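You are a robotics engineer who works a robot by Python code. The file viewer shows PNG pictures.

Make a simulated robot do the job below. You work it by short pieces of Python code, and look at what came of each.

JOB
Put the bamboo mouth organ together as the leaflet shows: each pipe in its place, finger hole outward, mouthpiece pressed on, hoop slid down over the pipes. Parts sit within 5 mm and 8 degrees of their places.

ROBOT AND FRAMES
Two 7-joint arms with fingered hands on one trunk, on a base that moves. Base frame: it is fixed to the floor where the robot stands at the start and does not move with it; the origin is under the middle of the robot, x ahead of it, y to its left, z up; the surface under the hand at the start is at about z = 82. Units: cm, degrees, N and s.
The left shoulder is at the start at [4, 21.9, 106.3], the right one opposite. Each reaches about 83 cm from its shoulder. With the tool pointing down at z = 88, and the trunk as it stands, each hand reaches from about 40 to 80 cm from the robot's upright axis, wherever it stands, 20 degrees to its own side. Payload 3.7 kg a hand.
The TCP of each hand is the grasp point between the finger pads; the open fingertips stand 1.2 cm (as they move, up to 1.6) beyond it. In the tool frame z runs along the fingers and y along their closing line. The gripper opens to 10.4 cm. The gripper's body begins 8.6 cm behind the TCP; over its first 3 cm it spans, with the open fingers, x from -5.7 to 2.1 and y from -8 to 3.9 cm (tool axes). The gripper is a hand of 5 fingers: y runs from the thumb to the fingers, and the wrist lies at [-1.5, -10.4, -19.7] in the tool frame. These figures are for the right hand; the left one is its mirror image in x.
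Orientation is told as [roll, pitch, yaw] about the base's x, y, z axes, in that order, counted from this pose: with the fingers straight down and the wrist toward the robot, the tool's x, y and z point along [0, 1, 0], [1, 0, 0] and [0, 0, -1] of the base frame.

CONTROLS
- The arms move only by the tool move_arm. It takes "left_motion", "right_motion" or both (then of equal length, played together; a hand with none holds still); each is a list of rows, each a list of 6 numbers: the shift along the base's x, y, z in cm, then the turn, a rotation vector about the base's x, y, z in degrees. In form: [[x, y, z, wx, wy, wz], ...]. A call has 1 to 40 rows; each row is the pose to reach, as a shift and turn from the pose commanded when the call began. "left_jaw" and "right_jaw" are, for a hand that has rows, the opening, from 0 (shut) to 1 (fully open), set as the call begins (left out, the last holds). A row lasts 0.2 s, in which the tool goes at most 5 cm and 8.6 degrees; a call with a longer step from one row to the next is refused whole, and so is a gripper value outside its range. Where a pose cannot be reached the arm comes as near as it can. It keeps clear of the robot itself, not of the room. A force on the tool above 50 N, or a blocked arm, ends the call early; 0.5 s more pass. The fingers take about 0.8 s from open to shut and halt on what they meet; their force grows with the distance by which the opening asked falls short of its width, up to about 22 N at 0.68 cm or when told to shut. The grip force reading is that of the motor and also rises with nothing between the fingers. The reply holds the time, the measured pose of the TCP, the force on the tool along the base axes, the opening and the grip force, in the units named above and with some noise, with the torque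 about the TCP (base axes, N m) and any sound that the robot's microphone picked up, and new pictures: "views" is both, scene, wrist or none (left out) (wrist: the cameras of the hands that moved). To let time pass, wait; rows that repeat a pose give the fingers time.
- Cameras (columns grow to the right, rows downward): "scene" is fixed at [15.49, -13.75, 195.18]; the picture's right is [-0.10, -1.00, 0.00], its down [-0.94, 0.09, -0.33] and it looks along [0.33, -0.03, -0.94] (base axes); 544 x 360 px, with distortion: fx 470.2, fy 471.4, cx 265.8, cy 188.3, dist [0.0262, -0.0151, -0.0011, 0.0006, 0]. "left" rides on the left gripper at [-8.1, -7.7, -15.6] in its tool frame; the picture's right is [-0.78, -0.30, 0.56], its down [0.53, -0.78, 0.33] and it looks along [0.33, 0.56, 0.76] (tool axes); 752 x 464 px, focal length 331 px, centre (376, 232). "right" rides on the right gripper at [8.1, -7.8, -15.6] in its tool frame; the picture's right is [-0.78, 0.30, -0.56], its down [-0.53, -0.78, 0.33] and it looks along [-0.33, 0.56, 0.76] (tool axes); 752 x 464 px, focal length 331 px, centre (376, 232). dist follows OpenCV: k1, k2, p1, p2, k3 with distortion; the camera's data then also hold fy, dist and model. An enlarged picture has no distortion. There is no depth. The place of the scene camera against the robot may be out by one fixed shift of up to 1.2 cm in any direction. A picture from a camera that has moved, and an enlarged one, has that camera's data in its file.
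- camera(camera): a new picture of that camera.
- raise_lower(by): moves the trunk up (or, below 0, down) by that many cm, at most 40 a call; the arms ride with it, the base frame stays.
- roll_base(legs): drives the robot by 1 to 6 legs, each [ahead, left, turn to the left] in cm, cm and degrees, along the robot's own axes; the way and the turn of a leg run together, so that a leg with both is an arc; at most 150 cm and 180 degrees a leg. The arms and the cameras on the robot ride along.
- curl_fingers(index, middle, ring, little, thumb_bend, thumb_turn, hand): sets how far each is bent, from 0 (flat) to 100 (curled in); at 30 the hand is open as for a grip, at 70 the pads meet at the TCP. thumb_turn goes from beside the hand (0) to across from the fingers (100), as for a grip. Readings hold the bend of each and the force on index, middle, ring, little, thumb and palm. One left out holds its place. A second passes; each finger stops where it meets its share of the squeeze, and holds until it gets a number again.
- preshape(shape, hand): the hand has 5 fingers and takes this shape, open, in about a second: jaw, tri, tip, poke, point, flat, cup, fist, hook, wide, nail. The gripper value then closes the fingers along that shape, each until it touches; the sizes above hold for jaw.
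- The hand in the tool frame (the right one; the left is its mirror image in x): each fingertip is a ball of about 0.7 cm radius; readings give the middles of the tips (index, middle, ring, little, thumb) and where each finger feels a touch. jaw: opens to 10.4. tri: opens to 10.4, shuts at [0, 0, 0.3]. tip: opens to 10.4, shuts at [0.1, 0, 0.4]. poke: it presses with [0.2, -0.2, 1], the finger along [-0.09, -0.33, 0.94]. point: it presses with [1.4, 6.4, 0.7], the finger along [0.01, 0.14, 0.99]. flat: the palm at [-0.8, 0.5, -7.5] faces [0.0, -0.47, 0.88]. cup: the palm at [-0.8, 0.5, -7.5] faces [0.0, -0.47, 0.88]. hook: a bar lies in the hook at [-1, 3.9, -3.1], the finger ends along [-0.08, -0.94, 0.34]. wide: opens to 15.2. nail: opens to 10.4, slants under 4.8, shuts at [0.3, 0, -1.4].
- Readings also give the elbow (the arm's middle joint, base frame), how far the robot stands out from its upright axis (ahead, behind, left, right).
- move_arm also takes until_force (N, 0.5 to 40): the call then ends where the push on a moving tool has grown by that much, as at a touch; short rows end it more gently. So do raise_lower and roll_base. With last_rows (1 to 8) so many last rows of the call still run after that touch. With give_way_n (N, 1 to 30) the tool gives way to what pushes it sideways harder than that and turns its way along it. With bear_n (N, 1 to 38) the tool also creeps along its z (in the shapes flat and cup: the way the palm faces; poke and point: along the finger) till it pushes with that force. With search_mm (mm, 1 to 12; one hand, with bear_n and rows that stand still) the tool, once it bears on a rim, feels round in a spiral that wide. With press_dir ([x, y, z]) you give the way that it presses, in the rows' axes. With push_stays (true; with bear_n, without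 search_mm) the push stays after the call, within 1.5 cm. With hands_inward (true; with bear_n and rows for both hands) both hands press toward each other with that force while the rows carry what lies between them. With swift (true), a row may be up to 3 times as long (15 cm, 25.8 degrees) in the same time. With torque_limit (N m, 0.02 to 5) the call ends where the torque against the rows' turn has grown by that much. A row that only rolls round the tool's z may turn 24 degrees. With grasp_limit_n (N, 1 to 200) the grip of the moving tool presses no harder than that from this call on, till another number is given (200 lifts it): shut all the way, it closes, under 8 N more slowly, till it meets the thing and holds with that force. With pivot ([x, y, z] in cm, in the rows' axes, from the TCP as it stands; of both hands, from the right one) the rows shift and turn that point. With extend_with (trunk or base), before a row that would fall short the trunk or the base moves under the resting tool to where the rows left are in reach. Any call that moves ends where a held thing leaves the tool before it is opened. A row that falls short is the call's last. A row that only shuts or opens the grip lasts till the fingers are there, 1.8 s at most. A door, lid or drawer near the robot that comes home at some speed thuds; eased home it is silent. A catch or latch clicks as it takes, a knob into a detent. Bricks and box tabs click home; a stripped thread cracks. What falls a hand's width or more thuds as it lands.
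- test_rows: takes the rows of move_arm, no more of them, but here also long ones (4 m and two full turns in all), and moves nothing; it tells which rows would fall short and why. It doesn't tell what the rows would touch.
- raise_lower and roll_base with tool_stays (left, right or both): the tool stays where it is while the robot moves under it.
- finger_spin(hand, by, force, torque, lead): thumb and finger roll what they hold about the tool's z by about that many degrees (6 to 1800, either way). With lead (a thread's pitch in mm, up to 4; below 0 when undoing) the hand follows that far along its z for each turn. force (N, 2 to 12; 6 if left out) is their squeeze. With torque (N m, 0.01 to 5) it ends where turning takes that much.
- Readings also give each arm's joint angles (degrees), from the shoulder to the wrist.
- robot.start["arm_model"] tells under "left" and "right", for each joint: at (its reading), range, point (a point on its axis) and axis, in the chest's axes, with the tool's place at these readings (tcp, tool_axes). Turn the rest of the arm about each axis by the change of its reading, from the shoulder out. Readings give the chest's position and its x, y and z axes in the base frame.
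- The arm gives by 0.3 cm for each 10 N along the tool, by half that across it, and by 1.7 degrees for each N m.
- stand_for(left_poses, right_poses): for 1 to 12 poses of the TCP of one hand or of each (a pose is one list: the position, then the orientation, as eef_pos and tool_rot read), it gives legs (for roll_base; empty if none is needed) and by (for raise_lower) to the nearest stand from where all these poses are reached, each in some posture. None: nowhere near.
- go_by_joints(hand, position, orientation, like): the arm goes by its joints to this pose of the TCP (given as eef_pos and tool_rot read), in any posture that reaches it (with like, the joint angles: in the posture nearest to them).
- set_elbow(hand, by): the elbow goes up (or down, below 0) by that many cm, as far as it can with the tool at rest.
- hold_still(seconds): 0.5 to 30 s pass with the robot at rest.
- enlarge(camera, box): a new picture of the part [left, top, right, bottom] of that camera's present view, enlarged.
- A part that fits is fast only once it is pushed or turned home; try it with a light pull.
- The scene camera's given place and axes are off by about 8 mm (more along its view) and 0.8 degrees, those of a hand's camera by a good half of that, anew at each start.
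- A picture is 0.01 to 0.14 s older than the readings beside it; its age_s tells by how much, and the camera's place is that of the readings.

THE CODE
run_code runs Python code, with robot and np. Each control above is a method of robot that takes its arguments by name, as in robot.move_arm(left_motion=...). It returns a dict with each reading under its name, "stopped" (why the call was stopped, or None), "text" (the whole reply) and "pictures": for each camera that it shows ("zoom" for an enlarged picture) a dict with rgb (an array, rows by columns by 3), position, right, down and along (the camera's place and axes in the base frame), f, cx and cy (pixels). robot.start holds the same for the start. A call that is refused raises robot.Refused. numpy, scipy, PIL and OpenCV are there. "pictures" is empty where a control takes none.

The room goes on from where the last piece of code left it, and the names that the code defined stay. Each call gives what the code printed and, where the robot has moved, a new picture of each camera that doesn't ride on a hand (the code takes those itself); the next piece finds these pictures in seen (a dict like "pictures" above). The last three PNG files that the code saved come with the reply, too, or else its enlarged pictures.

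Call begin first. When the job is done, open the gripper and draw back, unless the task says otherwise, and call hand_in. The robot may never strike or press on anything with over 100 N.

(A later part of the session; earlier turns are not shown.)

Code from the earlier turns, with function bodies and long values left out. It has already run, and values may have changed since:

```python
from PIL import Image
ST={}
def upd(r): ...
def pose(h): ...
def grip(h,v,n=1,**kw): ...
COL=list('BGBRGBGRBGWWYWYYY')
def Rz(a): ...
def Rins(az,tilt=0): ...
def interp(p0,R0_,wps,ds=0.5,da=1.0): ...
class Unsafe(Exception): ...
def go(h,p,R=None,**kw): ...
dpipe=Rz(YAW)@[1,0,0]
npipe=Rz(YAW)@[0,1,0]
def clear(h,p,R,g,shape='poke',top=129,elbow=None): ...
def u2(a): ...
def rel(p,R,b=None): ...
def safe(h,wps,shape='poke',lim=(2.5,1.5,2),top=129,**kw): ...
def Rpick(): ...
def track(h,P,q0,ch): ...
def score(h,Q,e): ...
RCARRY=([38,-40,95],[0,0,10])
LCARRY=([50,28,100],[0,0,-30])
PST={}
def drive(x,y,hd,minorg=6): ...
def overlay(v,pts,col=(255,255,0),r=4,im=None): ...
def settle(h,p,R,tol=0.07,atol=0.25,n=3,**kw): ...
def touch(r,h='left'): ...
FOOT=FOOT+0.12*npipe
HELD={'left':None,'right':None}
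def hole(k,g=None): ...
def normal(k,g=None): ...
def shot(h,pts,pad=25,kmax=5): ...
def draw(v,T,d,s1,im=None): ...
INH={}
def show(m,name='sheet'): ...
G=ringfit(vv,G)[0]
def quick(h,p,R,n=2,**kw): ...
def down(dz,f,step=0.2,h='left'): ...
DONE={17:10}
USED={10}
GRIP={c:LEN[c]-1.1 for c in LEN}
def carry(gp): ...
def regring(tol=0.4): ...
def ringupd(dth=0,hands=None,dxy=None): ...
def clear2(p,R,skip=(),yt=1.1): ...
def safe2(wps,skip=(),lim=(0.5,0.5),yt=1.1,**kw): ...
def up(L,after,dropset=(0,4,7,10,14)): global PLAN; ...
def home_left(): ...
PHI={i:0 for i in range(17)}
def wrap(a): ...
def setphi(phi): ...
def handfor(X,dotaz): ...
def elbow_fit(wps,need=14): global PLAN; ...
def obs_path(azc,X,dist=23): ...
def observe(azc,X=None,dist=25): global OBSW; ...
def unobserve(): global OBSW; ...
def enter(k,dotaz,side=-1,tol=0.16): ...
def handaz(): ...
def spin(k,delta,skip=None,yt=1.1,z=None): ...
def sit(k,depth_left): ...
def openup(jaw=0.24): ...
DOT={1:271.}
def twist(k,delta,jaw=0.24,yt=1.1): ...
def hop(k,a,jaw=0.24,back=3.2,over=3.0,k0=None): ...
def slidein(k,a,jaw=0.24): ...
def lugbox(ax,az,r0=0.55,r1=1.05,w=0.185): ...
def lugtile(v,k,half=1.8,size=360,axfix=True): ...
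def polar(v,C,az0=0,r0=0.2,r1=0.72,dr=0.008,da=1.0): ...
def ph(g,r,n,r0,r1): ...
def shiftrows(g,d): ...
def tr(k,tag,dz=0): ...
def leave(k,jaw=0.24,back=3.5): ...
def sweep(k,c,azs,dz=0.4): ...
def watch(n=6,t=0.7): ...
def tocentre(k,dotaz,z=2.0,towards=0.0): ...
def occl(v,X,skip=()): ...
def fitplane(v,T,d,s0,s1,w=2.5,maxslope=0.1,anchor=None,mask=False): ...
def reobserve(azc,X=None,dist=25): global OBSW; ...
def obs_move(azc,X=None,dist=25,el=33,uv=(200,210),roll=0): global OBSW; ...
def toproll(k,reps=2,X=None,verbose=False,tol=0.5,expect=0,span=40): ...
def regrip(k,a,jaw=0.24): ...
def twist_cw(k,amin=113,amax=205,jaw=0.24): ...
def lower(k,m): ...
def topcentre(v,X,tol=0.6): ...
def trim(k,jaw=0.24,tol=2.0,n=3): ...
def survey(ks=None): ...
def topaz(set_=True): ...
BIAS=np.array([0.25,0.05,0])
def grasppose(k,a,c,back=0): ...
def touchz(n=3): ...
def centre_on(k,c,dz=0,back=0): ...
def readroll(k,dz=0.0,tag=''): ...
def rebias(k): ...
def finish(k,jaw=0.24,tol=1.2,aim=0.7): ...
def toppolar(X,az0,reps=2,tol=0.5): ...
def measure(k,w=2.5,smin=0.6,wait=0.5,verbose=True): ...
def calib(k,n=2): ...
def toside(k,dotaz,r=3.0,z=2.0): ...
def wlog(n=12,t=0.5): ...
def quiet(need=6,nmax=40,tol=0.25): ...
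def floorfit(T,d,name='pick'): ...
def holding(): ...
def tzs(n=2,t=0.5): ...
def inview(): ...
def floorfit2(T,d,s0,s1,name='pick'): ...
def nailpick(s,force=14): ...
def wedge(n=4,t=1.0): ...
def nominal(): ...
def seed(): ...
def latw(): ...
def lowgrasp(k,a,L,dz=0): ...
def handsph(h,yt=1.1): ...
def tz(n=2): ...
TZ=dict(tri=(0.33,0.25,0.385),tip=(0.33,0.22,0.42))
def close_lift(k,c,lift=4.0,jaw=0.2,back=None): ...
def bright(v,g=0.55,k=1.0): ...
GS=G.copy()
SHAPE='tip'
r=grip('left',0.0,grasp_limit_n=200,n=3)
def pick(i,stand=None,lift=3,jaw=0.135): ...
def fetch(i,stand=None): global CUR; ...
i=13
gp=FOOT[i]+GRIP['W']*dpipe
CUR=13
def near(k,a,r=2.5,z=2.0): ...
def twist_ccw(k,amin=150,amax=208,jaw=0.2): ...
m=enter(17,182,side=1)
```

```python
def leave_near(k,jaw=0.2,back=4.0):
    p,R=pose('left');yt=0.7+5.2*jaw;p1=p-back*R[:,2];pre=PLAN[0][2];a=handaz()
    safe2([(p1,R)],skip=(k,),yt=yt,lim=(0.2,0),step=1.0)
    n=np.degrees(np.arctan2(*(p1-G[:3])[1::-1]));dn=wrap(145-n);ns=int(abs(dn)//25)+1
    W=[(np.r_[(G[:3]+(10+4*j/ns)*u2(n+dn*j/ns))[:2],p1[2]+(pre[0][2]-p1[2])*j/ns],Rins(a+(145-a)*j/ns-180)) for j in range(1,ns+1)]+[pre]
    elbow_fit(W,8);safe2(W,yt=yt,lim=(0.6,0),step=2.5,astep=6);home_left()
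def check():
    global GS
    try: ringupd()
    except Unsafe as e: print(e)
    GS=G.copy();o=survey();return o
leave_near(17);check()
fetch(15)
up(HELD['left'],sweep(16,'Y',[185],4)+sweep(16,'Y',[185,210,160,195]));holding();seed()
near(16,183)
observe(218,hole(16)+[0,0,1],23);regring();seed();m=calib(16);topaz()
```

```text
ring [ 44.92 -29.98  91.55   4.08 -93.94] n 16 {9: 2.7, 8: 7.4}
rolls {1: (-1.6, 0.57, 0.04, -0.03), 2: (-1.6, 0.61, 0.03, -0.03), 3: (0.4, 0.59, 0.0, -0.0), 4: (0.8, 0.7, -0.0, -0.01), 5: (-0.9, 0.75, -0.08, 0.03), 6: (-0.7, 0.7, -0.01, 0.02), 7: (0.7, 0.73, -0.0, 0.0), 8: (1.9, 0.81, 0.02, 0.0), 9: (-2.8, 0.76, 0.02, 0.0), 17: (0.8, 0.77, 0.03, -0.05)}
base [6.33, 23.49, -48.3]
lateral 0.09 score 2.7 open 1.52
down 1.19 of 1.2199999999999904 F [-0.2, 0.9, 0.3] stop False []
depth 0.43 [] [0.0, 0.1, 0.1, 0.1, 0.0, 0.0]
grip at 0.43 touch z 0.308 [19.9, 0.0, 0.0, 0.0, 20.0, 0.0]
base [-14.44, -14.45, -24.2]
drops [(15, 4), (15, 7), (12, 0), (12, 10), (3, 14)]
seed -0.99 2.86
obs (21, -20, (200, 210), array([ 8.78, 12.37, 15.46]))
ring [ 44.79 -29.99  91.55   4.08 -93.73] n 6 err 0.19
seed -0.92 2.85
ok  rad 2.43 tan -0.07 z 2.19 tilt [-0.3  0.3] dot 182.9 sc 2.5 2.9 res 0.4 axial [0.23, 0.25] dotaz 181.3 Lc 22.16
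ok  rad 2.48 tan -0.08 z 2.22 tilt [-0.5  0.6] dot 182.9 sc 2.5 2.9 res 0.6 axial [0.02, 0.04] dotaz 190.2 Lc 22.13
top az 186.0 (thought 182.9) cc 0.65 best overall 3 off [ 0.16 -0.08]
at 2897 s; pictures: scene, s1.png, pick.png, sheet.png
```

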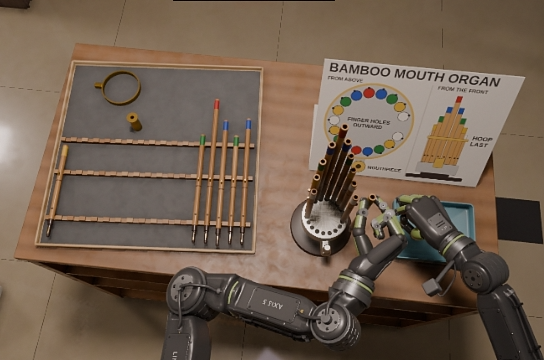

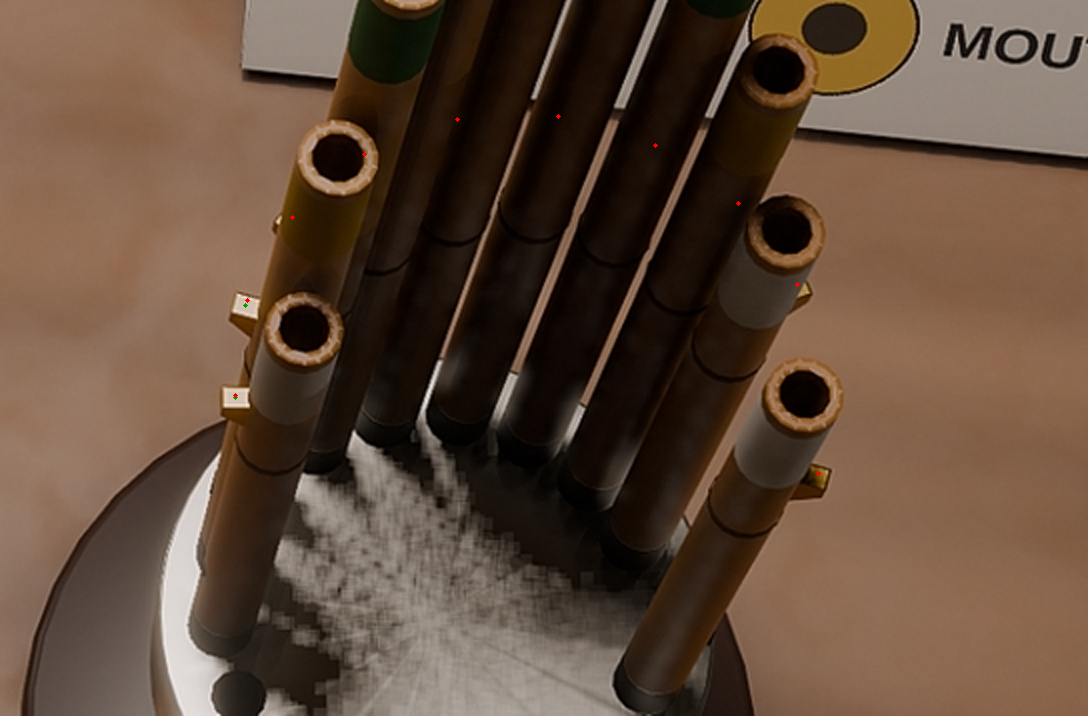

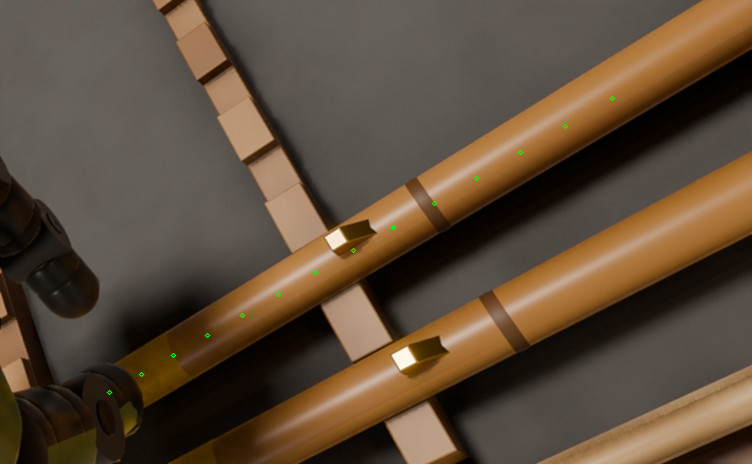

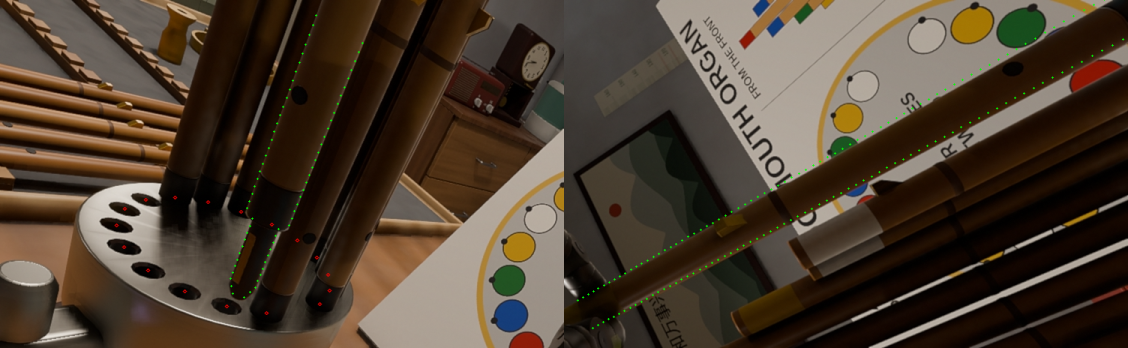

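```python
m=enter(16,186,side=1)
lower(16,m);unobserve();G[:]=GS;readroll(16,0.4,'entered');rebias(16)
print([round(float(clear2(*w,(16,),1.75)[0]),2) for w in sweep(16,'Y',range(150,220,10),0)])
twist_ccw(16,amin=160,amax=206);print(trim(16,jaw=0.2),BIAS)
leave_near(16);check();
```

```text
ok  rad 2.45 tan -0.08 z 2.21 tilt [-0.6  0.5] dot 186.0 sc 2.5 2.9 res 0.6 axial [0.01, 0.03] dotaz 190.3 Lc 22.15
ok  rad 1.68 tan 0.19 z 0.90 tilt [-0.   0.2] dot 186.0 sc 2.8 2.7 res 1.7 axial [0.08, 0.11] dotaz 184.0 Lc 22.15
ok  rad 0.23 tan -0.16 z 0.73 tilt [0.6 0.5] dot 186.0 sc 2.7 2.6 res 2.5 axial [-0.16, -0.19] dotaz 189.0 Lc 22.14
ok  rad -0.23 tan 0.02 z 0.28 tilt [-0.2 -0.5] dot 186.0 sc 2.8 2.6 res 1.6 axial [0.05, 0.01] dotaz 190.7 Lc 22.15
ok  rad -0.15 tan -0.00 z 0.49 tilt [-0.5 -0.3] dot 186.0 sc 2.8 2.7 res 0.6 axial [-0.01, -0.05] dotaz 189.1 Lc 22.14
down 1.76 of 1.6868456320662915 F [-0.2, 0.6, 0.6] stop False []
ok  rad -0.07 tan 0.00 z -1.28 tilt [-0.5 -0.2] dot 186.0 sc 2.8 2.0 res 1.1 axial [0.13, 0.12] dotaz 189.4 Lc 22.14
down 1.22 of 1.24676162243746 F [0.0, -0.7, -0.4] stop False []
left above seat 0.18
    entered expect -40.0 (-40.3, 0.69, (0.68, 50), [-0.17, -0.24])
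[2.14, 2.04, 1.94, 1.86, 1.8, 1.76, 1.75]
down 0.42 of 0.7 F [0.0, -0.7, 1.0] stop True []
seat force [ 0.39 -0.16  1.3 ] height vs nominal -0.39
    open expect -17.5 (-18.7, 0.68, (0.63, -109), [0.04, -0.03])
grip (16, 175, 0.0, 0.39, 0.49) [-0.07, -0.7, 0.78]
grip (16, 175, -0.22, 0.39, 0.37) [-0.04, -0.12, -0.02]
down -0.37 of -0.35 F [0.4, -0.1, 0.3] stop False []
    regripped expect -18.7 (-13.7, 0.69, (0.69, -104), [0.06, 0.23])
    fine expect 0.2 (-0.1, 0.7, (0.67, 180), [-0.21, 0.12])
    fine expect 0.8 (0.4, 0.67, (0.64, -90), [0.11, -0.13])
    fine expect 1.0 (1.3, 0.7, (0.64, 91), [-0.0, 0.2])
down 0.74 of 0.7 F [-0.2, -0.4, 1.6] stop True []
seat force [-0.28  0.22  1.56] height vs nominal -0.1
    released expect 0.9 (-0.2, 0.74, (0.69, 90), [0.02, -0.04])
-0.19999999999998863 [ 0.25 -0.1   0.  ]
ring [ 44.93 -29.98  91.55   4.08 -93.91] n 15 {9: 2.6, 8: 7.4}
rolls {1: (-1.5, 0.57, 0.04, -0.03), 2: (-1.7, 0.6, 0.02, -0.03), 3: (0.4, 0.59, -0.0, -0.0), 4: (0.5, 0.7, -0.01, -0.01), 5: (-1.0, 0.75, -0.08, 0.02), 6: (-0.7, 0.69, -0.01, 0.02), 7: (0.7, 0.73, -0.0, 0.0), 8: (1.8, 0.81, 0.02, 0.0), 9: (-2.9, 0.76, 0.02, 0.0), 16: (-0.1, 0.75, 0.02, -0.04), 17: (-19.9, 0.53, 0.13, -0.18)}
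at 2968 s; pictures: scene, sheet.png, s1.png
```

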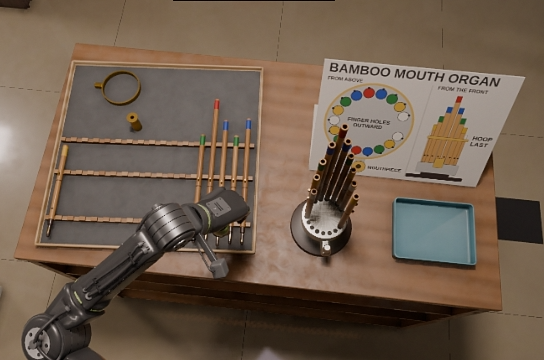

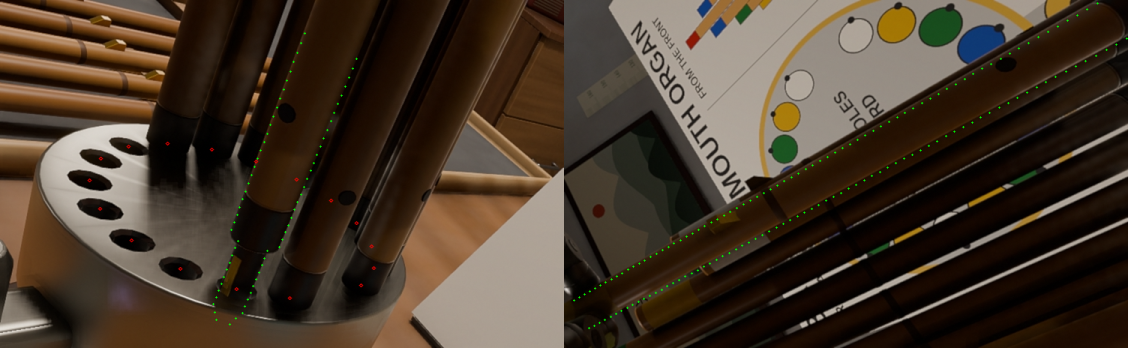

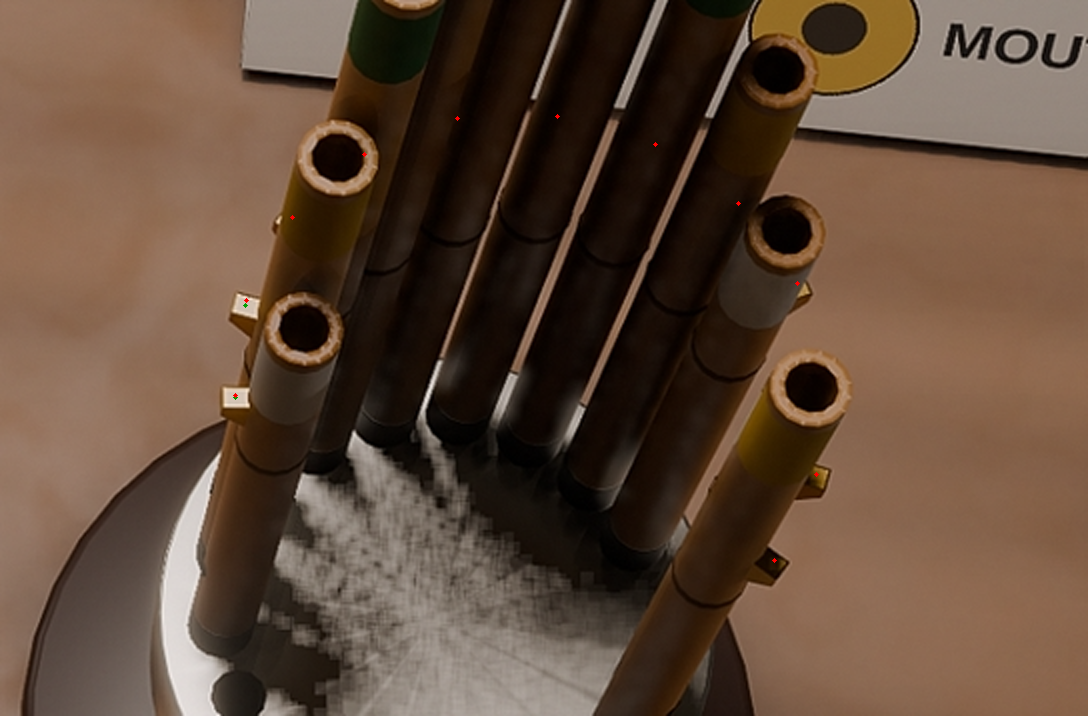

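```python
DOT[17]=normal(17)+0.8;HIDDEN={17}
def survey(ks=None):
    out={}
    for k in sorted(DONE) if ks is None else ks:
        if k in HIDDEN: continue
        o=toproll(k,tol=0.25,span=20);out[k]=o and (o['roll'],o['cc'])
        if o and o['cc']>0.5 and np.hypot(*o['off'])<0.15: DOT[k]=normal(k)+o['roll']
    print('rolls',out);return out
fetch(16)
up(HELD['left'],sweep(10,'Y',[125],4)+sweep(10,'Y',[107,100,120]));holding();seed()
near(10,106)
observe(188,hole(10)+[0,0,1],24);regring();seed();m=calib(10);topaz();print(ST['left_joint angles'])
```

```text
base [6.29, 24.32, -47.8]
lateral 0.06 score 2.62 open 1.35
down 1.39 of 1.359999999999991 F [0.6, -0.7, -0.5] stop False []
depth 0.37 [] [0.1, 0.1, 0.0, 0.0, 0.0, 0.0]
grip at 0.37 touch z 0.365 [20.2, 0.1, 0.0, 0.0, 19.9, 0.0]
base [-14.92, -14.76, -24.0]
drops [(15, 4), (15, 7), (9, 10), (7, 0), (3, 14)]
seed -0.75 2.81
obs (27, 0, (200, 210), array([ 5.25, 12.31, 23.23]))
ring [ 44.84 -29.99  91.55   4.08 -93.72] n 5 err 0.23
seed -0.93 2.73
ok  rad 2.17 tan -0.00 z 2.22 tilt [-0.2  1.7] dot 106.1 sc 2.9 2.6 res 0.6 axial [0.29] dotaz None Lc 22.12
ok  rad 2.19 tan 0.01 z 2.23 tilt [-0.2  1.7] dot 106.1 sc 2.8 2.5 res 0.6 axial [0.0] dotaz None Lc 22.12
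top az 109.2 (thought 106.1) cc 0.77 best overall 3 off [ 0.09 -0.11]
[69.4, 38.8, -26.8, 74.1, 133.1, -78.3, -138.2]
at 3010 s; pictures: scene, pick.png, sheet.png
```

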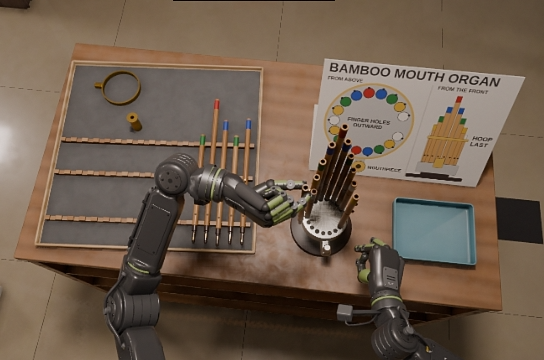

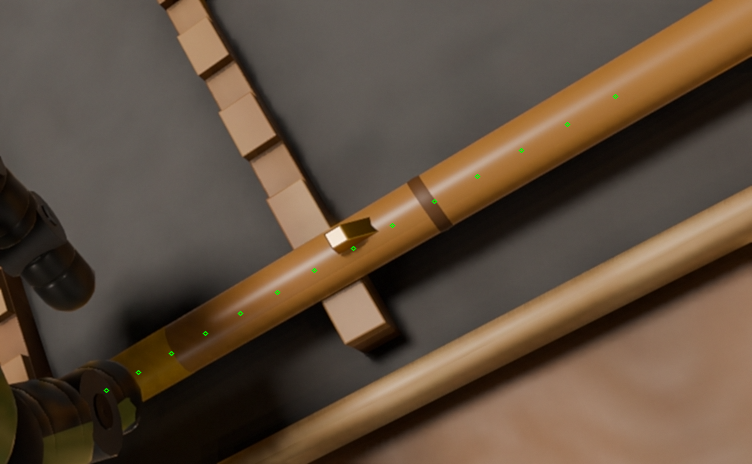

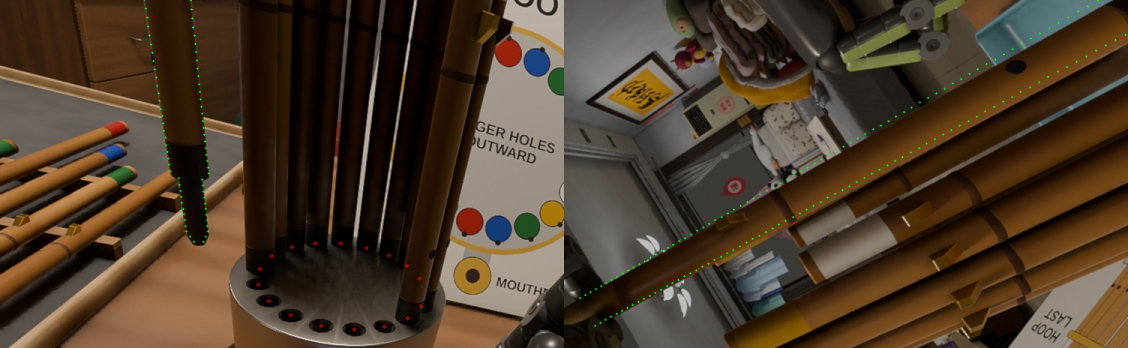

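```python
print([(a,round(float(clear2(*grasppose(10,a,'Y'),(10,),1.1)[0]),2),round(float(clear2(*grasppose(10,a,'Y'),(10,),1.6)[0]),2)) for a in range(100,165,10)])
m=enter(10,129,side=1)
lower(10,m);unobserve();G[:]=GS;readroll(10,0.4,'entered');rebias(10);spin(10,0.01)
regrip(10,handaz()+wrap(DOT[10]-normal(10))+4,jaw=0.17)
DOT[10]+=spin(10,wrap(normal(10)-DOT[10]));finish(10,jaw=0.17);print(trim(10,jaw=0.17),BIAS,handaz())
leave_near(10,jaw=0.17);check();
```

```text
[(100, 0.13, -0.31), (110, 0.25, -0.1), (120, 0.4, 0.16), (130, 0.57, 0.43), (140, 0.76, 0.71), (150, 0.95, 0.99), (160, 1.14, 1.25)]
ok  rad 2.19 tan -0.02 z 2.23 tilt [-0.2  1.6] dot 109.2 sc 2.8 2.5 res 0.6 axial [0.0] dotaz None Lc 22.12
ok  rad 1.49 tan 0.06 z 1.02 tilt [-0. -0.] dot 128.7 sc 2.8 2.8 res 3.7 axial [-0.25] dotaz None Lc 22.12
BAD rad -0.08 tan 0.51 z 0.51 tilt [1.3 0.5] dot 129.3 sc 2.2 2.8 res 5.7 axial [-0.37] dotaz None Lc 22.13
Traceback (most recent call last):
  File "code211", line 2, in <module>
    m=enter(10,129,side=1)
Unsafe: bad fit
at 3015 s; pictures: scene, sheet.png
```

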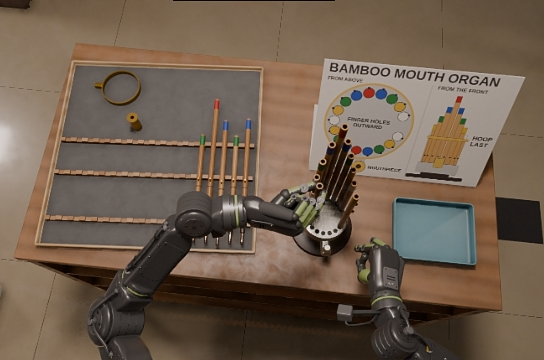

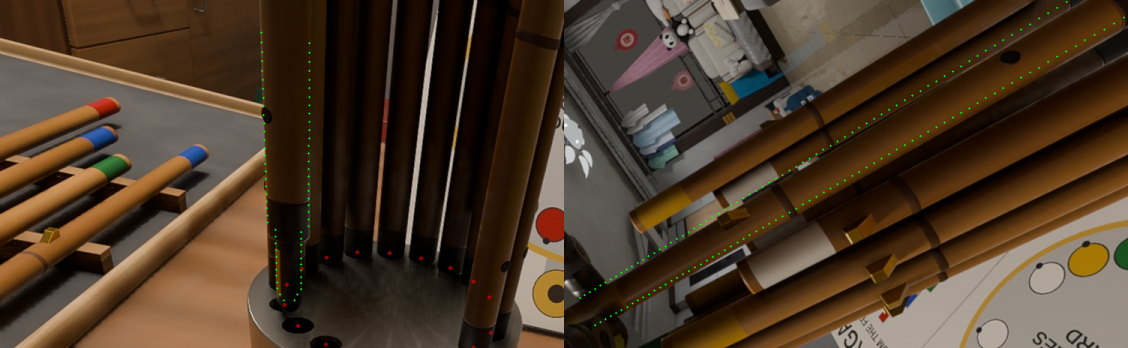

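```python
down(-0.6,3,0.3);holding();m=calib(10,2);print(tzs(2))
H=hole(10);v=shot('right',[H-[0,0,0.5],H+[0,0,6]],pad=10,kmax=6);Image.fromarray(draw(v,m['T'],m['d'],6,overlay(v,[H+[0,0,z] for z in(0,0.5,1)],(255,0,0),2,bright(v,0.5,1.5)))).save('c1.png')
```

```text
down -0.49 of -0.6 F [-0.5, 0.5, -0.3] stop False []
ok  rad 0.22 tan 0.10 z 0.90 tilt [ 0.9 -0.6] dot 129.3 sc 2.6 2.4 res 1.4 axial [-0.1] dotaz None Lc 22.22
ok  rad 0.23 tan 0.12 z 0.92 tilt [ 0.9 -0.6] dot 129.3 sc 2.6 2.3 res 1.4 axial [0.01] dotaz None Lc 22.21
ok  rad 0.23 tan 0.11 z 0.91 tilt [ 0.9 -0.6] dot 129.3 sc 2.6 2.3 res 1.4 axial [-0.0] dotaz None Lc 22.21
ok  rad 0.23 tan 0.10 z 0.91 tilt [ 0.9 -0.6] dot 129.3 sc 2.6 2.4 res 1.4 axial [-0.0] dotaz None Lc 22.21
0.367
at 3019 s; pictures: scene, sheet.png, c1.png
```

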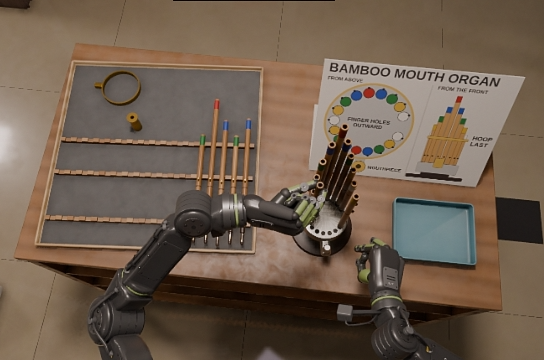

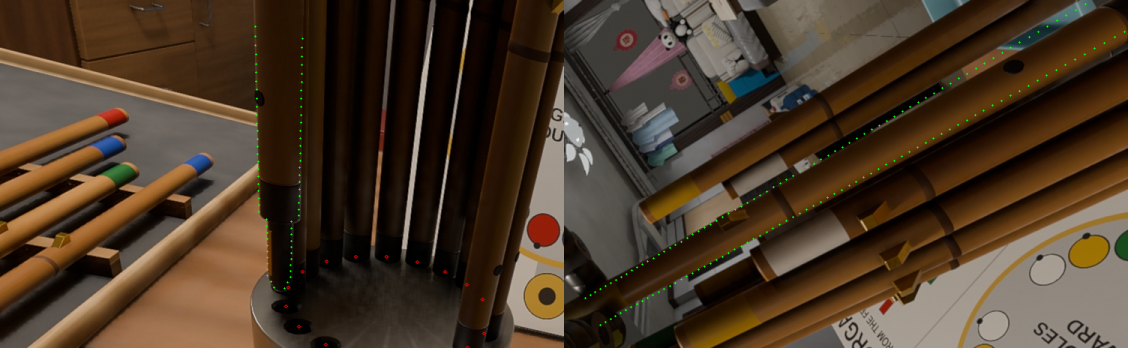

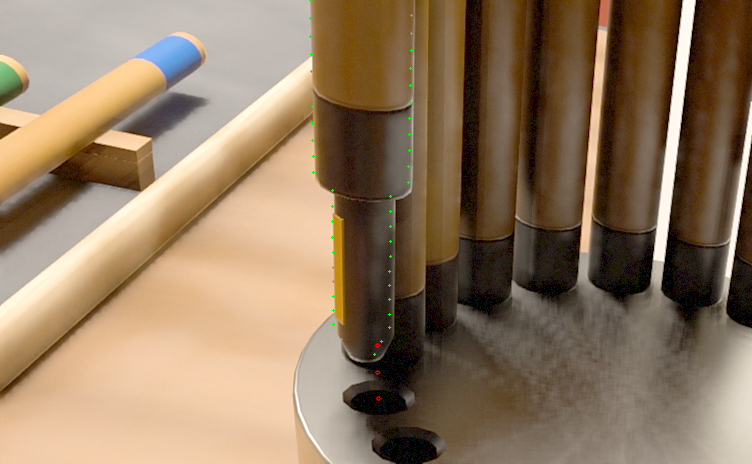

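```python
def meas(k,**kw):
    for it in range(3):
        m=measure(k,**kw)
        if m['ok']: return m
    show(m);raise Unsafe('bad fit')
def final(k,dotaz,tol=0.17):
    H=hole(k)
    for it in range(7):
        quick('left',*handfor(H+[0,0,0.5],dotaz),n=2);m=meas(k,w=1.5)
        if np.linalg.norm(m['e'][:2])<tol and m['e'][2]<0.8: break
    else: show(m);raise Unsafe('not aligned')
    z=m['e'][2];r=down(z+1.2,3);m=measure(k,w=1.3,smin=1.8);show(m)
    if r['stopped'] or not m['ok'] or m['e'][2]>-0.75 or np.linalg.norm(m['e'][:2])>0.5: raise Unsafe('not in the hole')
    return m
def enter(k,dotaz,side=-1,tol=0.17):
    m=meas(k);safe2([handfor(hole(k)+[0,0,0.9]+1.6*side*u2(normal(k)),dotaz)],lim=(0.3,0.1),step=0.8,astep=3);m=meas(k,w=1.8)
    return final(k,dotaz,tol)
m=final(10,129)
lower(10,m);unobserve();G[:]=GS;readroll(10,0.4,'entered');rebias(10);spin(10,0.01)
regrip(10,handaz()+wrap(DOT[10]-normal(10))+4,jaw=0.17)
DOT[10]+=spin(10,wrap(normal(10)-DOT[10]));finish(10,jaw=0.17);print(trim(10,jaw=0.17),BIAS,handaz())
leave_near(10,jaw=0.17);check();
```

```text
ok  rad 0.18 tan -0.04 z 0.63 tilt [-0.5 -0.6] dot 129.0 sc 2.6 2.9 res 2.1 axial [-0.16] dotaz None Lc 22.22
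ok  rad -0.15 tan -0.05 z 0.46 tilt [-0.1  0.2] dot 129.0 sc 2.1 2.8 res 1.6 axial [-0.12] dotaz None Lc 22.22
down 1.73 of 1.6611838397084824 F [-0.2, -0.4, -0.7] stop False []
ok  rad -0.02 tan -0.17 z -1.38 tilt [-0.6  0. ] dot 129.1 sc 2.3 2.8 res 0.3 axial [0.02] dotaz None Lc 22.22
down 0.93 of 1.1510275225497528 F [-0.9, -0.4, -0.5] stop False []
left above seat 0.45
    entered expect 23.0 (22.6, 0.76, (0.66, -67), [-0.35, -0.09])
down 0.71 of 0.7 F [1.1, 0.5, 0.5] stop False []
down 0.04 of 0.3 F [-0.4, -0.4, 1.3] stop True []
seat force [-0.17 -0.05  1.1 ] height vs nominal -0.08
    open expect 22.6 (20.3, 0.75, (0.67, -70), [0.01, -0.01])
grip (10, 153, 0.09, 0.41, 0.31) [0.01, -0.02, -0.14]
down -0.22 of -0.35 F [0.5, 0.1, 0.2] stop False []
    regripped expect 20.3 (20.5, 0.78, (0.69, -69), [-0.23, -0.18])
    fine expect 0.0 (0.2, 0.78, (0.7, -90), [-0.03, -0.05])
down 0.18 of 0.7 F [-0.7, 0.0, 0.9] stop True []
seat force [-0.08 -0.27  1.26] height vs nominal 0.07
    released expect 0.2 (-0.5, 0.78, (0.67, -90), [0.01, -0.0])
-0.5 [ 0.35 -0.02  0.  ] 131.99965093290908
ring [ 44.92 -29.98  91.55   4.08 -93.9 ] n 13 {9: 1.3, 8: 7.4, 10: 1.7}
rolls {1: (-1.4, 0.56), 2: (-1.8, 0.6), 3: (0.3, 0.59), 4: (0.4, 0.71), 5: (-1.0, 0.74), 6: (-0.7, 0.69), 7: (0.7, 0.73), 8: (1.8, 0.8), 9: None, 10: (-0.5, 0.78), 16: (-0.3, 0.74)}
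at 3069 s; pictures: scene, sheet.png, s1.png
```

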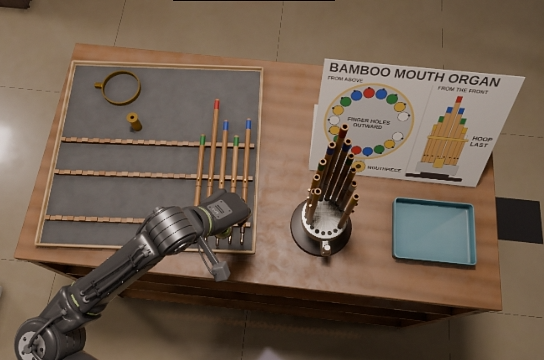

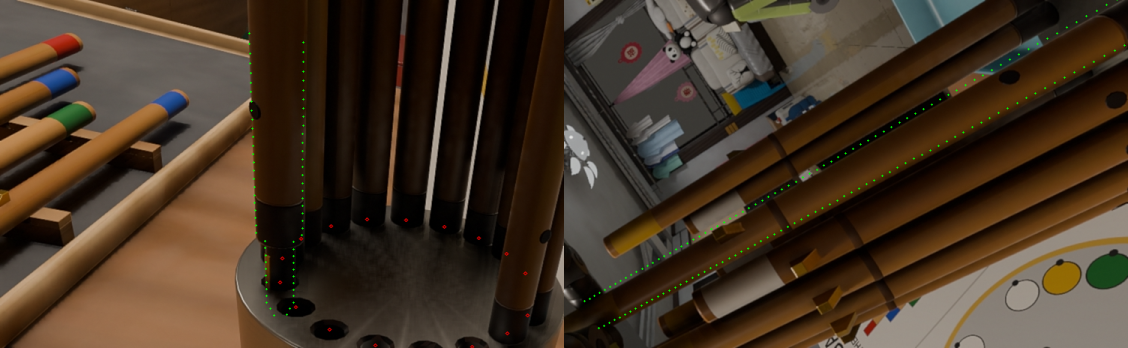

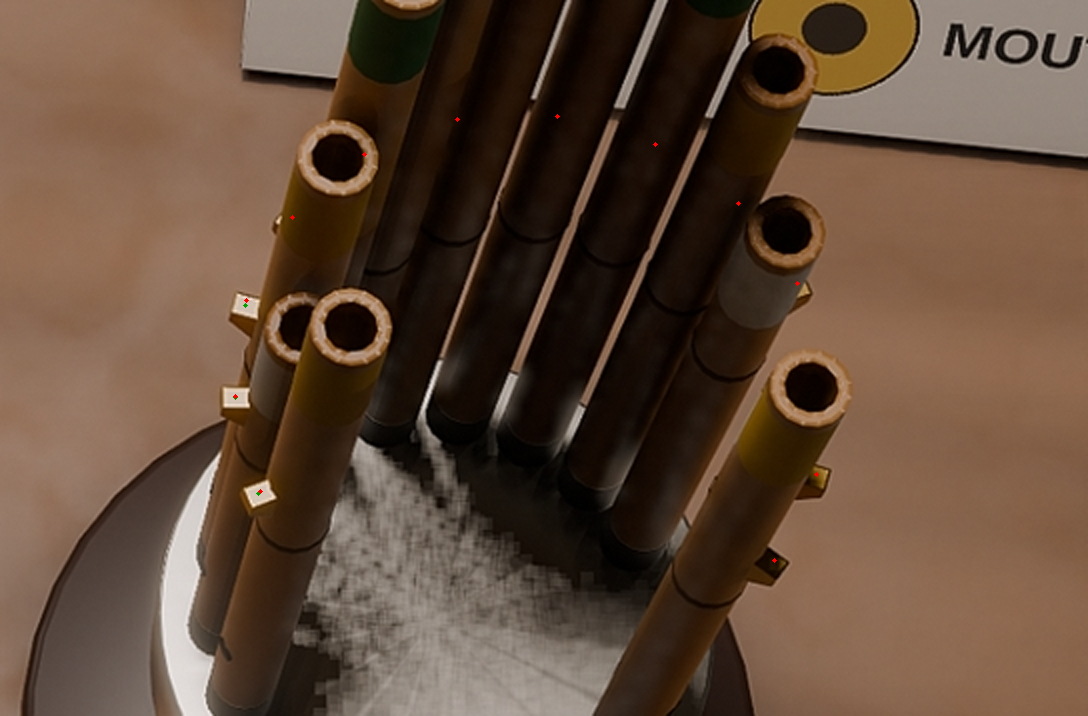

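```python
HIDDEN|={9};BIAS[:]=[0.26,-0.02,0]
fetch(4)
up(HELD['left'],sweep(11,'G',[135],4)+sweep(11,'G',[122,115,140]));holding();seed()
near(11,124)
observe(190,hole(11)+[0,0,1],24);regring();seed();m=calib(11);topaz();print(ST['left_joint angles'])
```

```text
base [6.45, 24.51, -60.1]
lateral 0.05 score 2.78 open 1.3
down 1.29 of 1.3299999999999899 F [0.9, 0.7, 1.8] stop False []
depth 0.44 ['left_touch: [[-0.31, 2.16, 0.17], -, -, -, [-0.55, -1.48, 0.42]]'] [1.5, 0.0, 0.0, 0.0, 0.6, 0.0]
grip at 0.41 touch z 0.132 [8.5, 0.0, 0.1, 0.0, 8.6, 0.0]
grip at 0.64 touch z 0.407 [17.8, 0.0, 0.0, 0.0, 19.5, 0.0]
base [-14.95, -15.38, -23.8]
drops [(22, 4), (18, 7), (7, 0), (6, 10), (4, 14)]
seed -1.53 2.79
obs (27, 0, (200, 210), array([ 6.5 , 12.31, 23.8 ]))
ring [ 44.91 -29.98  91.55   4.08 -93.84] n 4 err 0.19
seed -1.7 2.58
ok  rad 2.21 tan 0.29 z 2.36 tilt [-0.   1.1] dot 124.3 sc 2.7 2.4 res 1.3 axial [0.34] dotaz None Lc 27.27
ok  rad 2.17 tan 0.25 z 2.35 tilt [-0.2  1.2] dot 124.3 sc 2.6 2.5 res 1.2 axial [-0.02] dotaz None Lc 27.28
top az 140.4 (thought 124.3) cc 0.75 best overall 16 off [ 0.27 -0.37]
[70.4, 46.9, -28.1, 96.8, 117.8, -54.5, -112.8]
at 3116 s; pictures: scene, pick.png, sheet.png
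```

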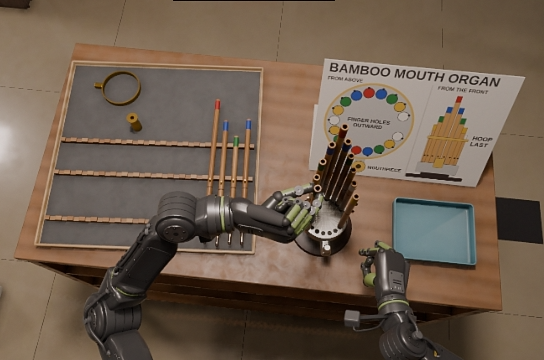

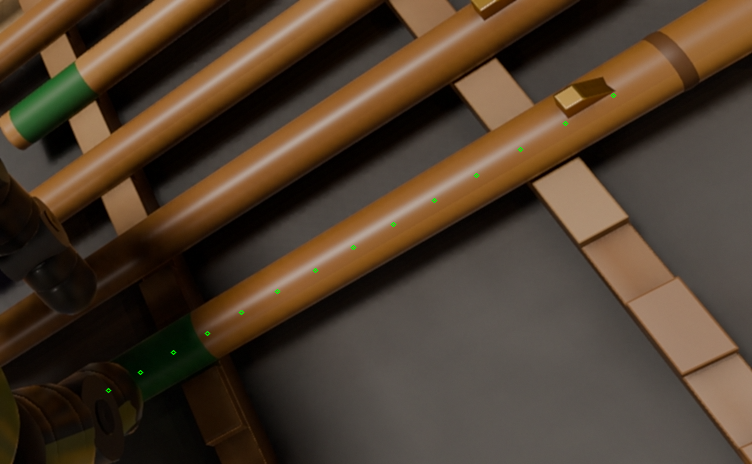

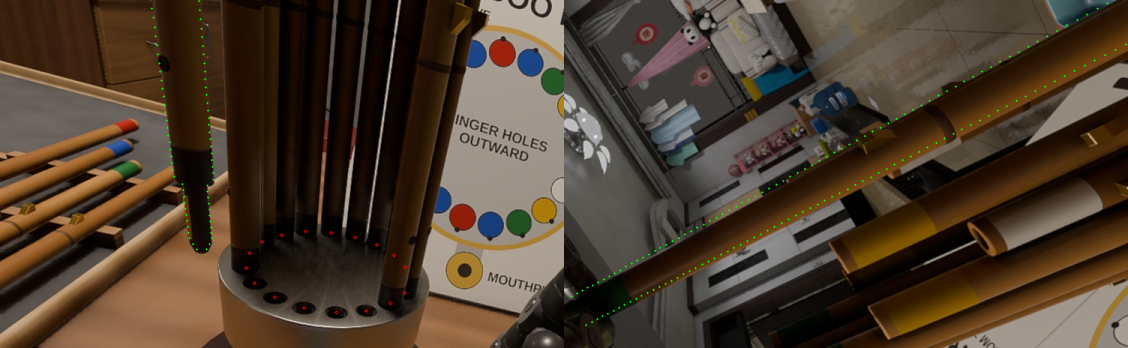

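```python
print(tzs(1),ST['left_finger forces'],ST['left_fingertips'])
m=enter(11,138,side=1);print(tzs(1))
lower(11,m);G[:]=GS;readroll(11,0.4,'entered');rebias(11)
DOT[11]+=spin(11,wrap(normal(11)-DOT[11]));finish(11,jaw=0.2);print(trim(11,jaw=0.2),BIAS,handaz())
unobserve();leave_near(11);check();
```

```text
0.385 [18.3, 0.0, 0.1, 0.0, 18.7, 0.0] [[-0.07, 1.09, 0.44], [0.87, -0.23, -5.88], [2.47, -0.43, -6.6], [3.63, -0.49, -7.12], [0.06, -0.99, 0.17]]
ok  rad 2.20 tan 0.29 z 2.36 tilt [-0.1  1.2] dot 140.4 sc 2.6 2.5 res 1.2 axial [-0.02] dotaz None Lc 27.27
ok  rad 1.41 tan -0.83 z 0.92 tilt [-1.7 -1.4] dot 137.6 sc 2.5 2.7 res 1.8 axial [-0.01] dotaz None Lc 27.29
ok  rad -0.05 tan 0.07 z 0.53 tilt [-0.1  0.2] dot 138.1 sc 2.6 2.6 res 1.5 axial [-0.04] dotaz None Lc 27.27
down 0.48 of 1.7252251202884963 F [-0.8, 0.1, 1.9] stop True []
ok  rad -0.14 tan 0.42 z 0.05 tilt [0.5 0.9] dot 138.1 sc 2.5 2.8 res 1.2 axial [-0.05] dotaz None Lc 27.28
Traceback (most recent call last):
  File "code215", line 2, in <module>
    m=enter(11,138,side=1);print(tzs(1))
  File "code213", line 17, in enter
    return final(k,dotaz,tol)
  File "code213", line 13, in final
    if r['stopped'] or not m['ok'] or m['e'][2]>-0.75 or np.linalg.norm(m['e'][:2])>0.5: raise Unsafe('not in the hole')
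                                                                                         ^^^^^^^^^^^^^^^^^^^^^^^^^^^^^^^
Unsafe: not in the hole
at 3123 s; pictures: scene, sheet.png
```

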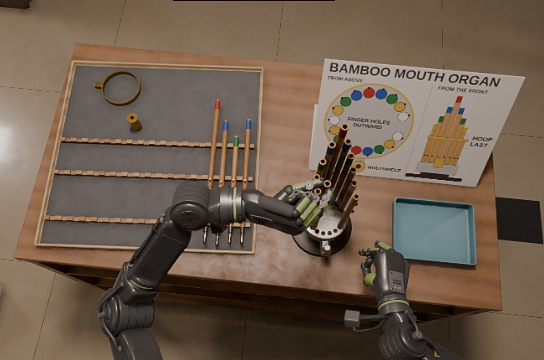

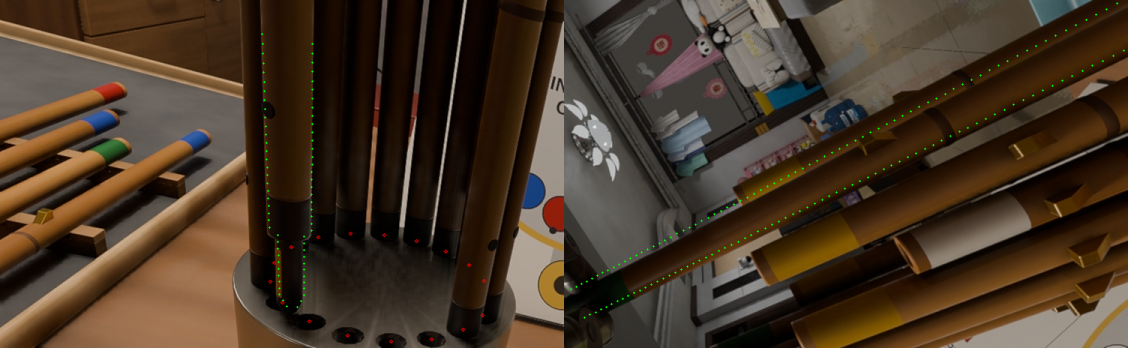

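```python
def final(k,dotaz,tol=0.17):
    H=hole(k)
    for tr_ in range(3):
        for it in range(7):
            quick('left',*handfor(H+[0,0,0.45],dotaz),n=2);m=meas(k,w=1.5)
            if np.linalg.norm(m['e'][:2])<tol and m['e'][2]<0.8: break
        else: show(m);raise Unsafe('not aligned')
        z=m['e'][2];r=down(z+1.2,2.5);m=measure(k,w=1.3,smin=1.8);show(m)
        if r['stopped'] and m['ok'] and m['e'][2]>-0.45: down(-0.6,4,0.3);holding();m=meas(k,w=1.5);continue
        if r['stopped'] or not m['ok'] or m['e'][2]>-0.75 or np.linalg.norm(m['e'][:2])>0.5: raise Unsafe('not in the hole')
        return m
    raise Unsafe('missed three times')
down(-0.6,4,0.3);holding();m=meas(11,w=1.5);m=final(11,138)
lower(11,m);G[:]=GS;readroll(11,0.4,'entered');rebias(11)
DOT[11]+=spin(11,wrap(normal(11)-DOT[11]));finish(11,jaw=0.2);print(trim(11,jaw=0.2),BIAS,handaz())
unobserve();leave_near(11);check();
```

```text
down -0.60 of -0.6 F [0.8, 0.1, -0.5] stop False []
ok  rad -0.01 tan 0.60 z 0.67 tilt [0.9 0.7] dot 138.2 sc 2.4 2.6 res 2.3 axial [-0.04] dotaz None Lc 27.28
ok  rad 0.13 tan 0.06 z 0.45 tilt [0.5 0.1] dot 137.9 sc 2.4 2.1 res 1.1 axial [-0.08] dotaz None Lc 27.27
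down 1.57 of 1.6522043103891064 F [-0.6, -0.3, -0.6] stop False []
ok  rad 0.09 tan 0.12 z -1.13 tilt [0.4 0.4] dot 137.9 sc 2.4 2.5 res 0.7 axial [-0.08] dotaz None Lc 27.27
down 1.53 of 1.4019277452643868 F [0.4, 0.0, -0.5] stop False []
left above seat -0.04
    entered expect 11.8 (12.0, 0.74, (0.66, -78), [0.12, -0.1])
    fine expect 0.1 (0.3, 0.77, (0.66, -90), [0.03, -0.06])
down 0.03 of 0.7 F [-0.8, -0.3, 2.3] stop True []
seat force [0.41 0.18 1.55] height vs nominal -0.29
    released expect 0.3 (0.0, 0.77, (0.68, -90), [-0.03, -0.02])
0.0 [0.05 0.42 0.  ] 109.94116516388554
ring [ 44.92 -29.99  91.55   4.08 -93.81] n 12 {9: 0.7, 8: 7.1, 10: 1.4, 11: 0.3}
rolls {1: (-1.6, 0.56), 2: (-1.9, 0.61), 3: (0.2, 0.59), 4: (0.6, 0.69), 5: (-1.1, 0.74), 6: (-0.8, 0.7), 7: (0.6, 0.72), 8: (1.8, 0.81), 10: (-0.6, 0.67), 11: (-0.1, 0.77), 16: (-0.4, 0.75)}
at 3153 s; pictures: scene, sheet.png, s1.png
```

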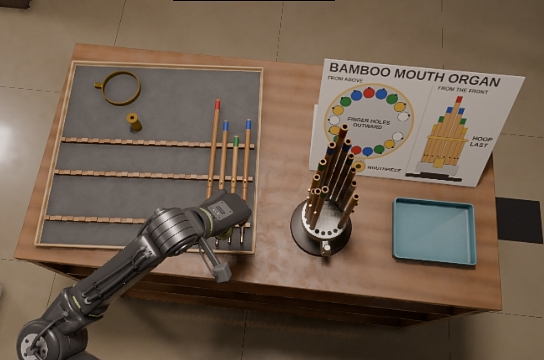

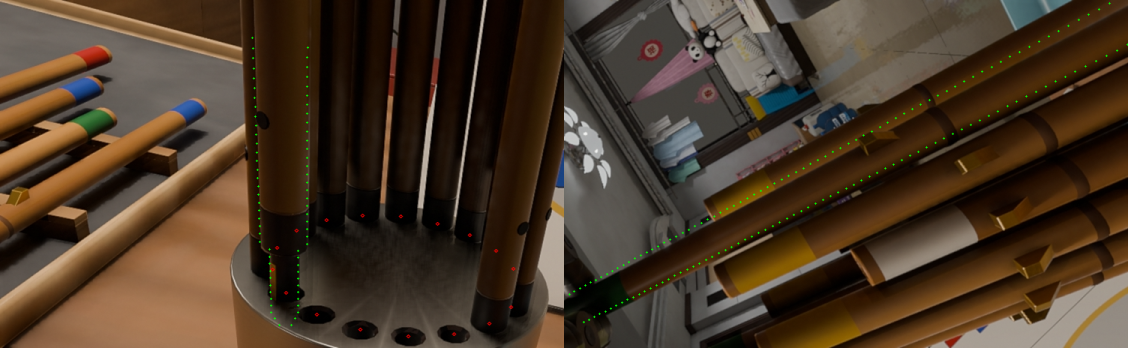

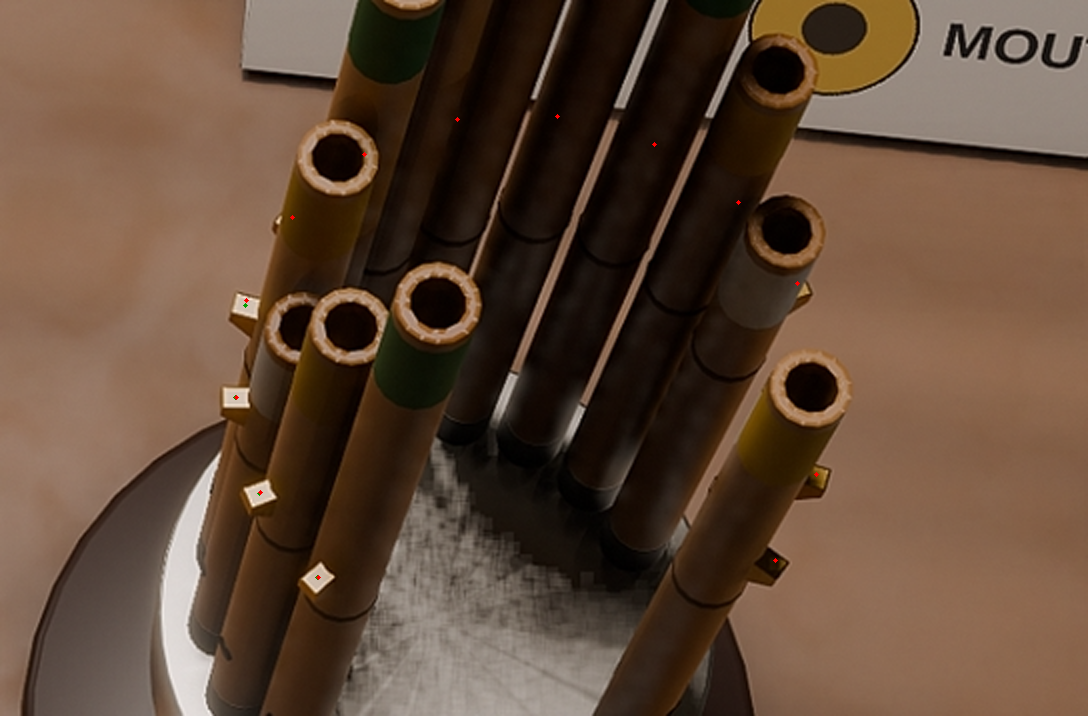

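```python
BIAS[:]=[0.24,0.03,0];G[4]=GS[4]=-93.9
q0=np.array(ST['left_joint angles']);print(q0,ST['chest position'])
def chest_at(st): return np.array([st[0],st[1],ST['chest position'][2]]),Rz(st[2])
for i in(0,1,2,3):
    gp=FOOT[i]+GRIP[COL[i]]*dpipe;out=[]
    for x,y in((6.6,24),(5.5,18),(4.1,12),(3,6)):
        for hd in(-48,-54,-60,-66,-72):
            st=(x,y,hd);c0=rel(*LCARRY,b=st);cl=clear('left',*c0,G,'tri');clr=clear('right',*rel(*RCARRY,b=st),G,'poke')
            if cl[0]<6 or cl[2]<4: continue
            Q,e=track('left',interp(*c0,[(gp+[0,0,10],Rpick()),(gp,Rpick())],3,6),q0,chest_at(st));out.append((round(score('left',Q,e)),st,round(float(cl[0]),1),round(float(cl[2]),1),round(Q[-1][3])))
    out.sort(key=lambda o:-o[0]);print(i,gp,out[:5])
print(PST)
```

```text
[ 93.   65.9 -70.  102.8  91.1 -75.1   8.3] [-14.7, -15.48, 107.03]
0 [ 73.4  -14.88  84.15] [(29, (4.1, 12, -60), 6.1, 14.1, 50), (27, (3, 6, -54), 6.8, 12.6, 49), (26, (6.6, 24, -72), 6.4, 18.9, 47), (19, (5.5, 18, -60), 11.9, 17.7, 41), (18, (4.1, 12, -54), 12.2, 16.7, 40)]
1 [ 69.55 -11.4   84.15] [(41, (6.6, 24, -66), 11.9, 19.5, 63), (41, (6.6, 24, -72), 6.4, 18.9, 70), (41, (5.5, 18, -60), 11.9, 17.7, 66), (40, (4.1, 12, -60), 6.1, 14.1, 71), (39, (4.1, 12, -54), 12.2, 16.7, 65)]
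2 [74.22 -9.13 84.15] [(37, (6.6, 24, -72), 6.4, 18.9, 58), (35, (4.1, 12, -60), 6.1, 14.1, 57), (32, (3, 6, -54), 6.8, 12.6, 54), (31, (5.5, 18, -60), 11.9, 17.7, 52), (30, (6.6, 24, -66), 11.9, 19.5, 51)]
3 [79.53 -6.95 84.15] [(16, (6.6, 24, -72), 6.4, 18.9, 38), (8, (4.1, 12, -60), 6.1, 14.1, 31), (2, (6.6, 24, -66), 11.9, 19.5, 26), (0, (5.5, 18, -60), 11.9, 17.7, 24), (-1, (6.6, 24, -48), 29.9, 32.2, 3)]
{0: (4.1, 12, -60), 1: (6.6, 24, -72), 2: (6.6, 24, -72), 3: (6.6, 24, -72), 4: (6.6, 24, -60), 5: (6.6, 24, -60), 6: (6.6, 24, -60), 7: (6.6, 24, -72), 8: (6.6, 24, -60), 9: (6.6, 24, -60), 10: (6.6, 24, -45), 11: (6.6, 24, -45), 12: (6.6, 24, -45), 13: (6.6, 24, -45), 14: (6.6, 24, -45), 15: (6.6, 24, -45), 16: (6.6, 24, -45)}
at 3153 s; pictures: none, as the robot has not moved
```

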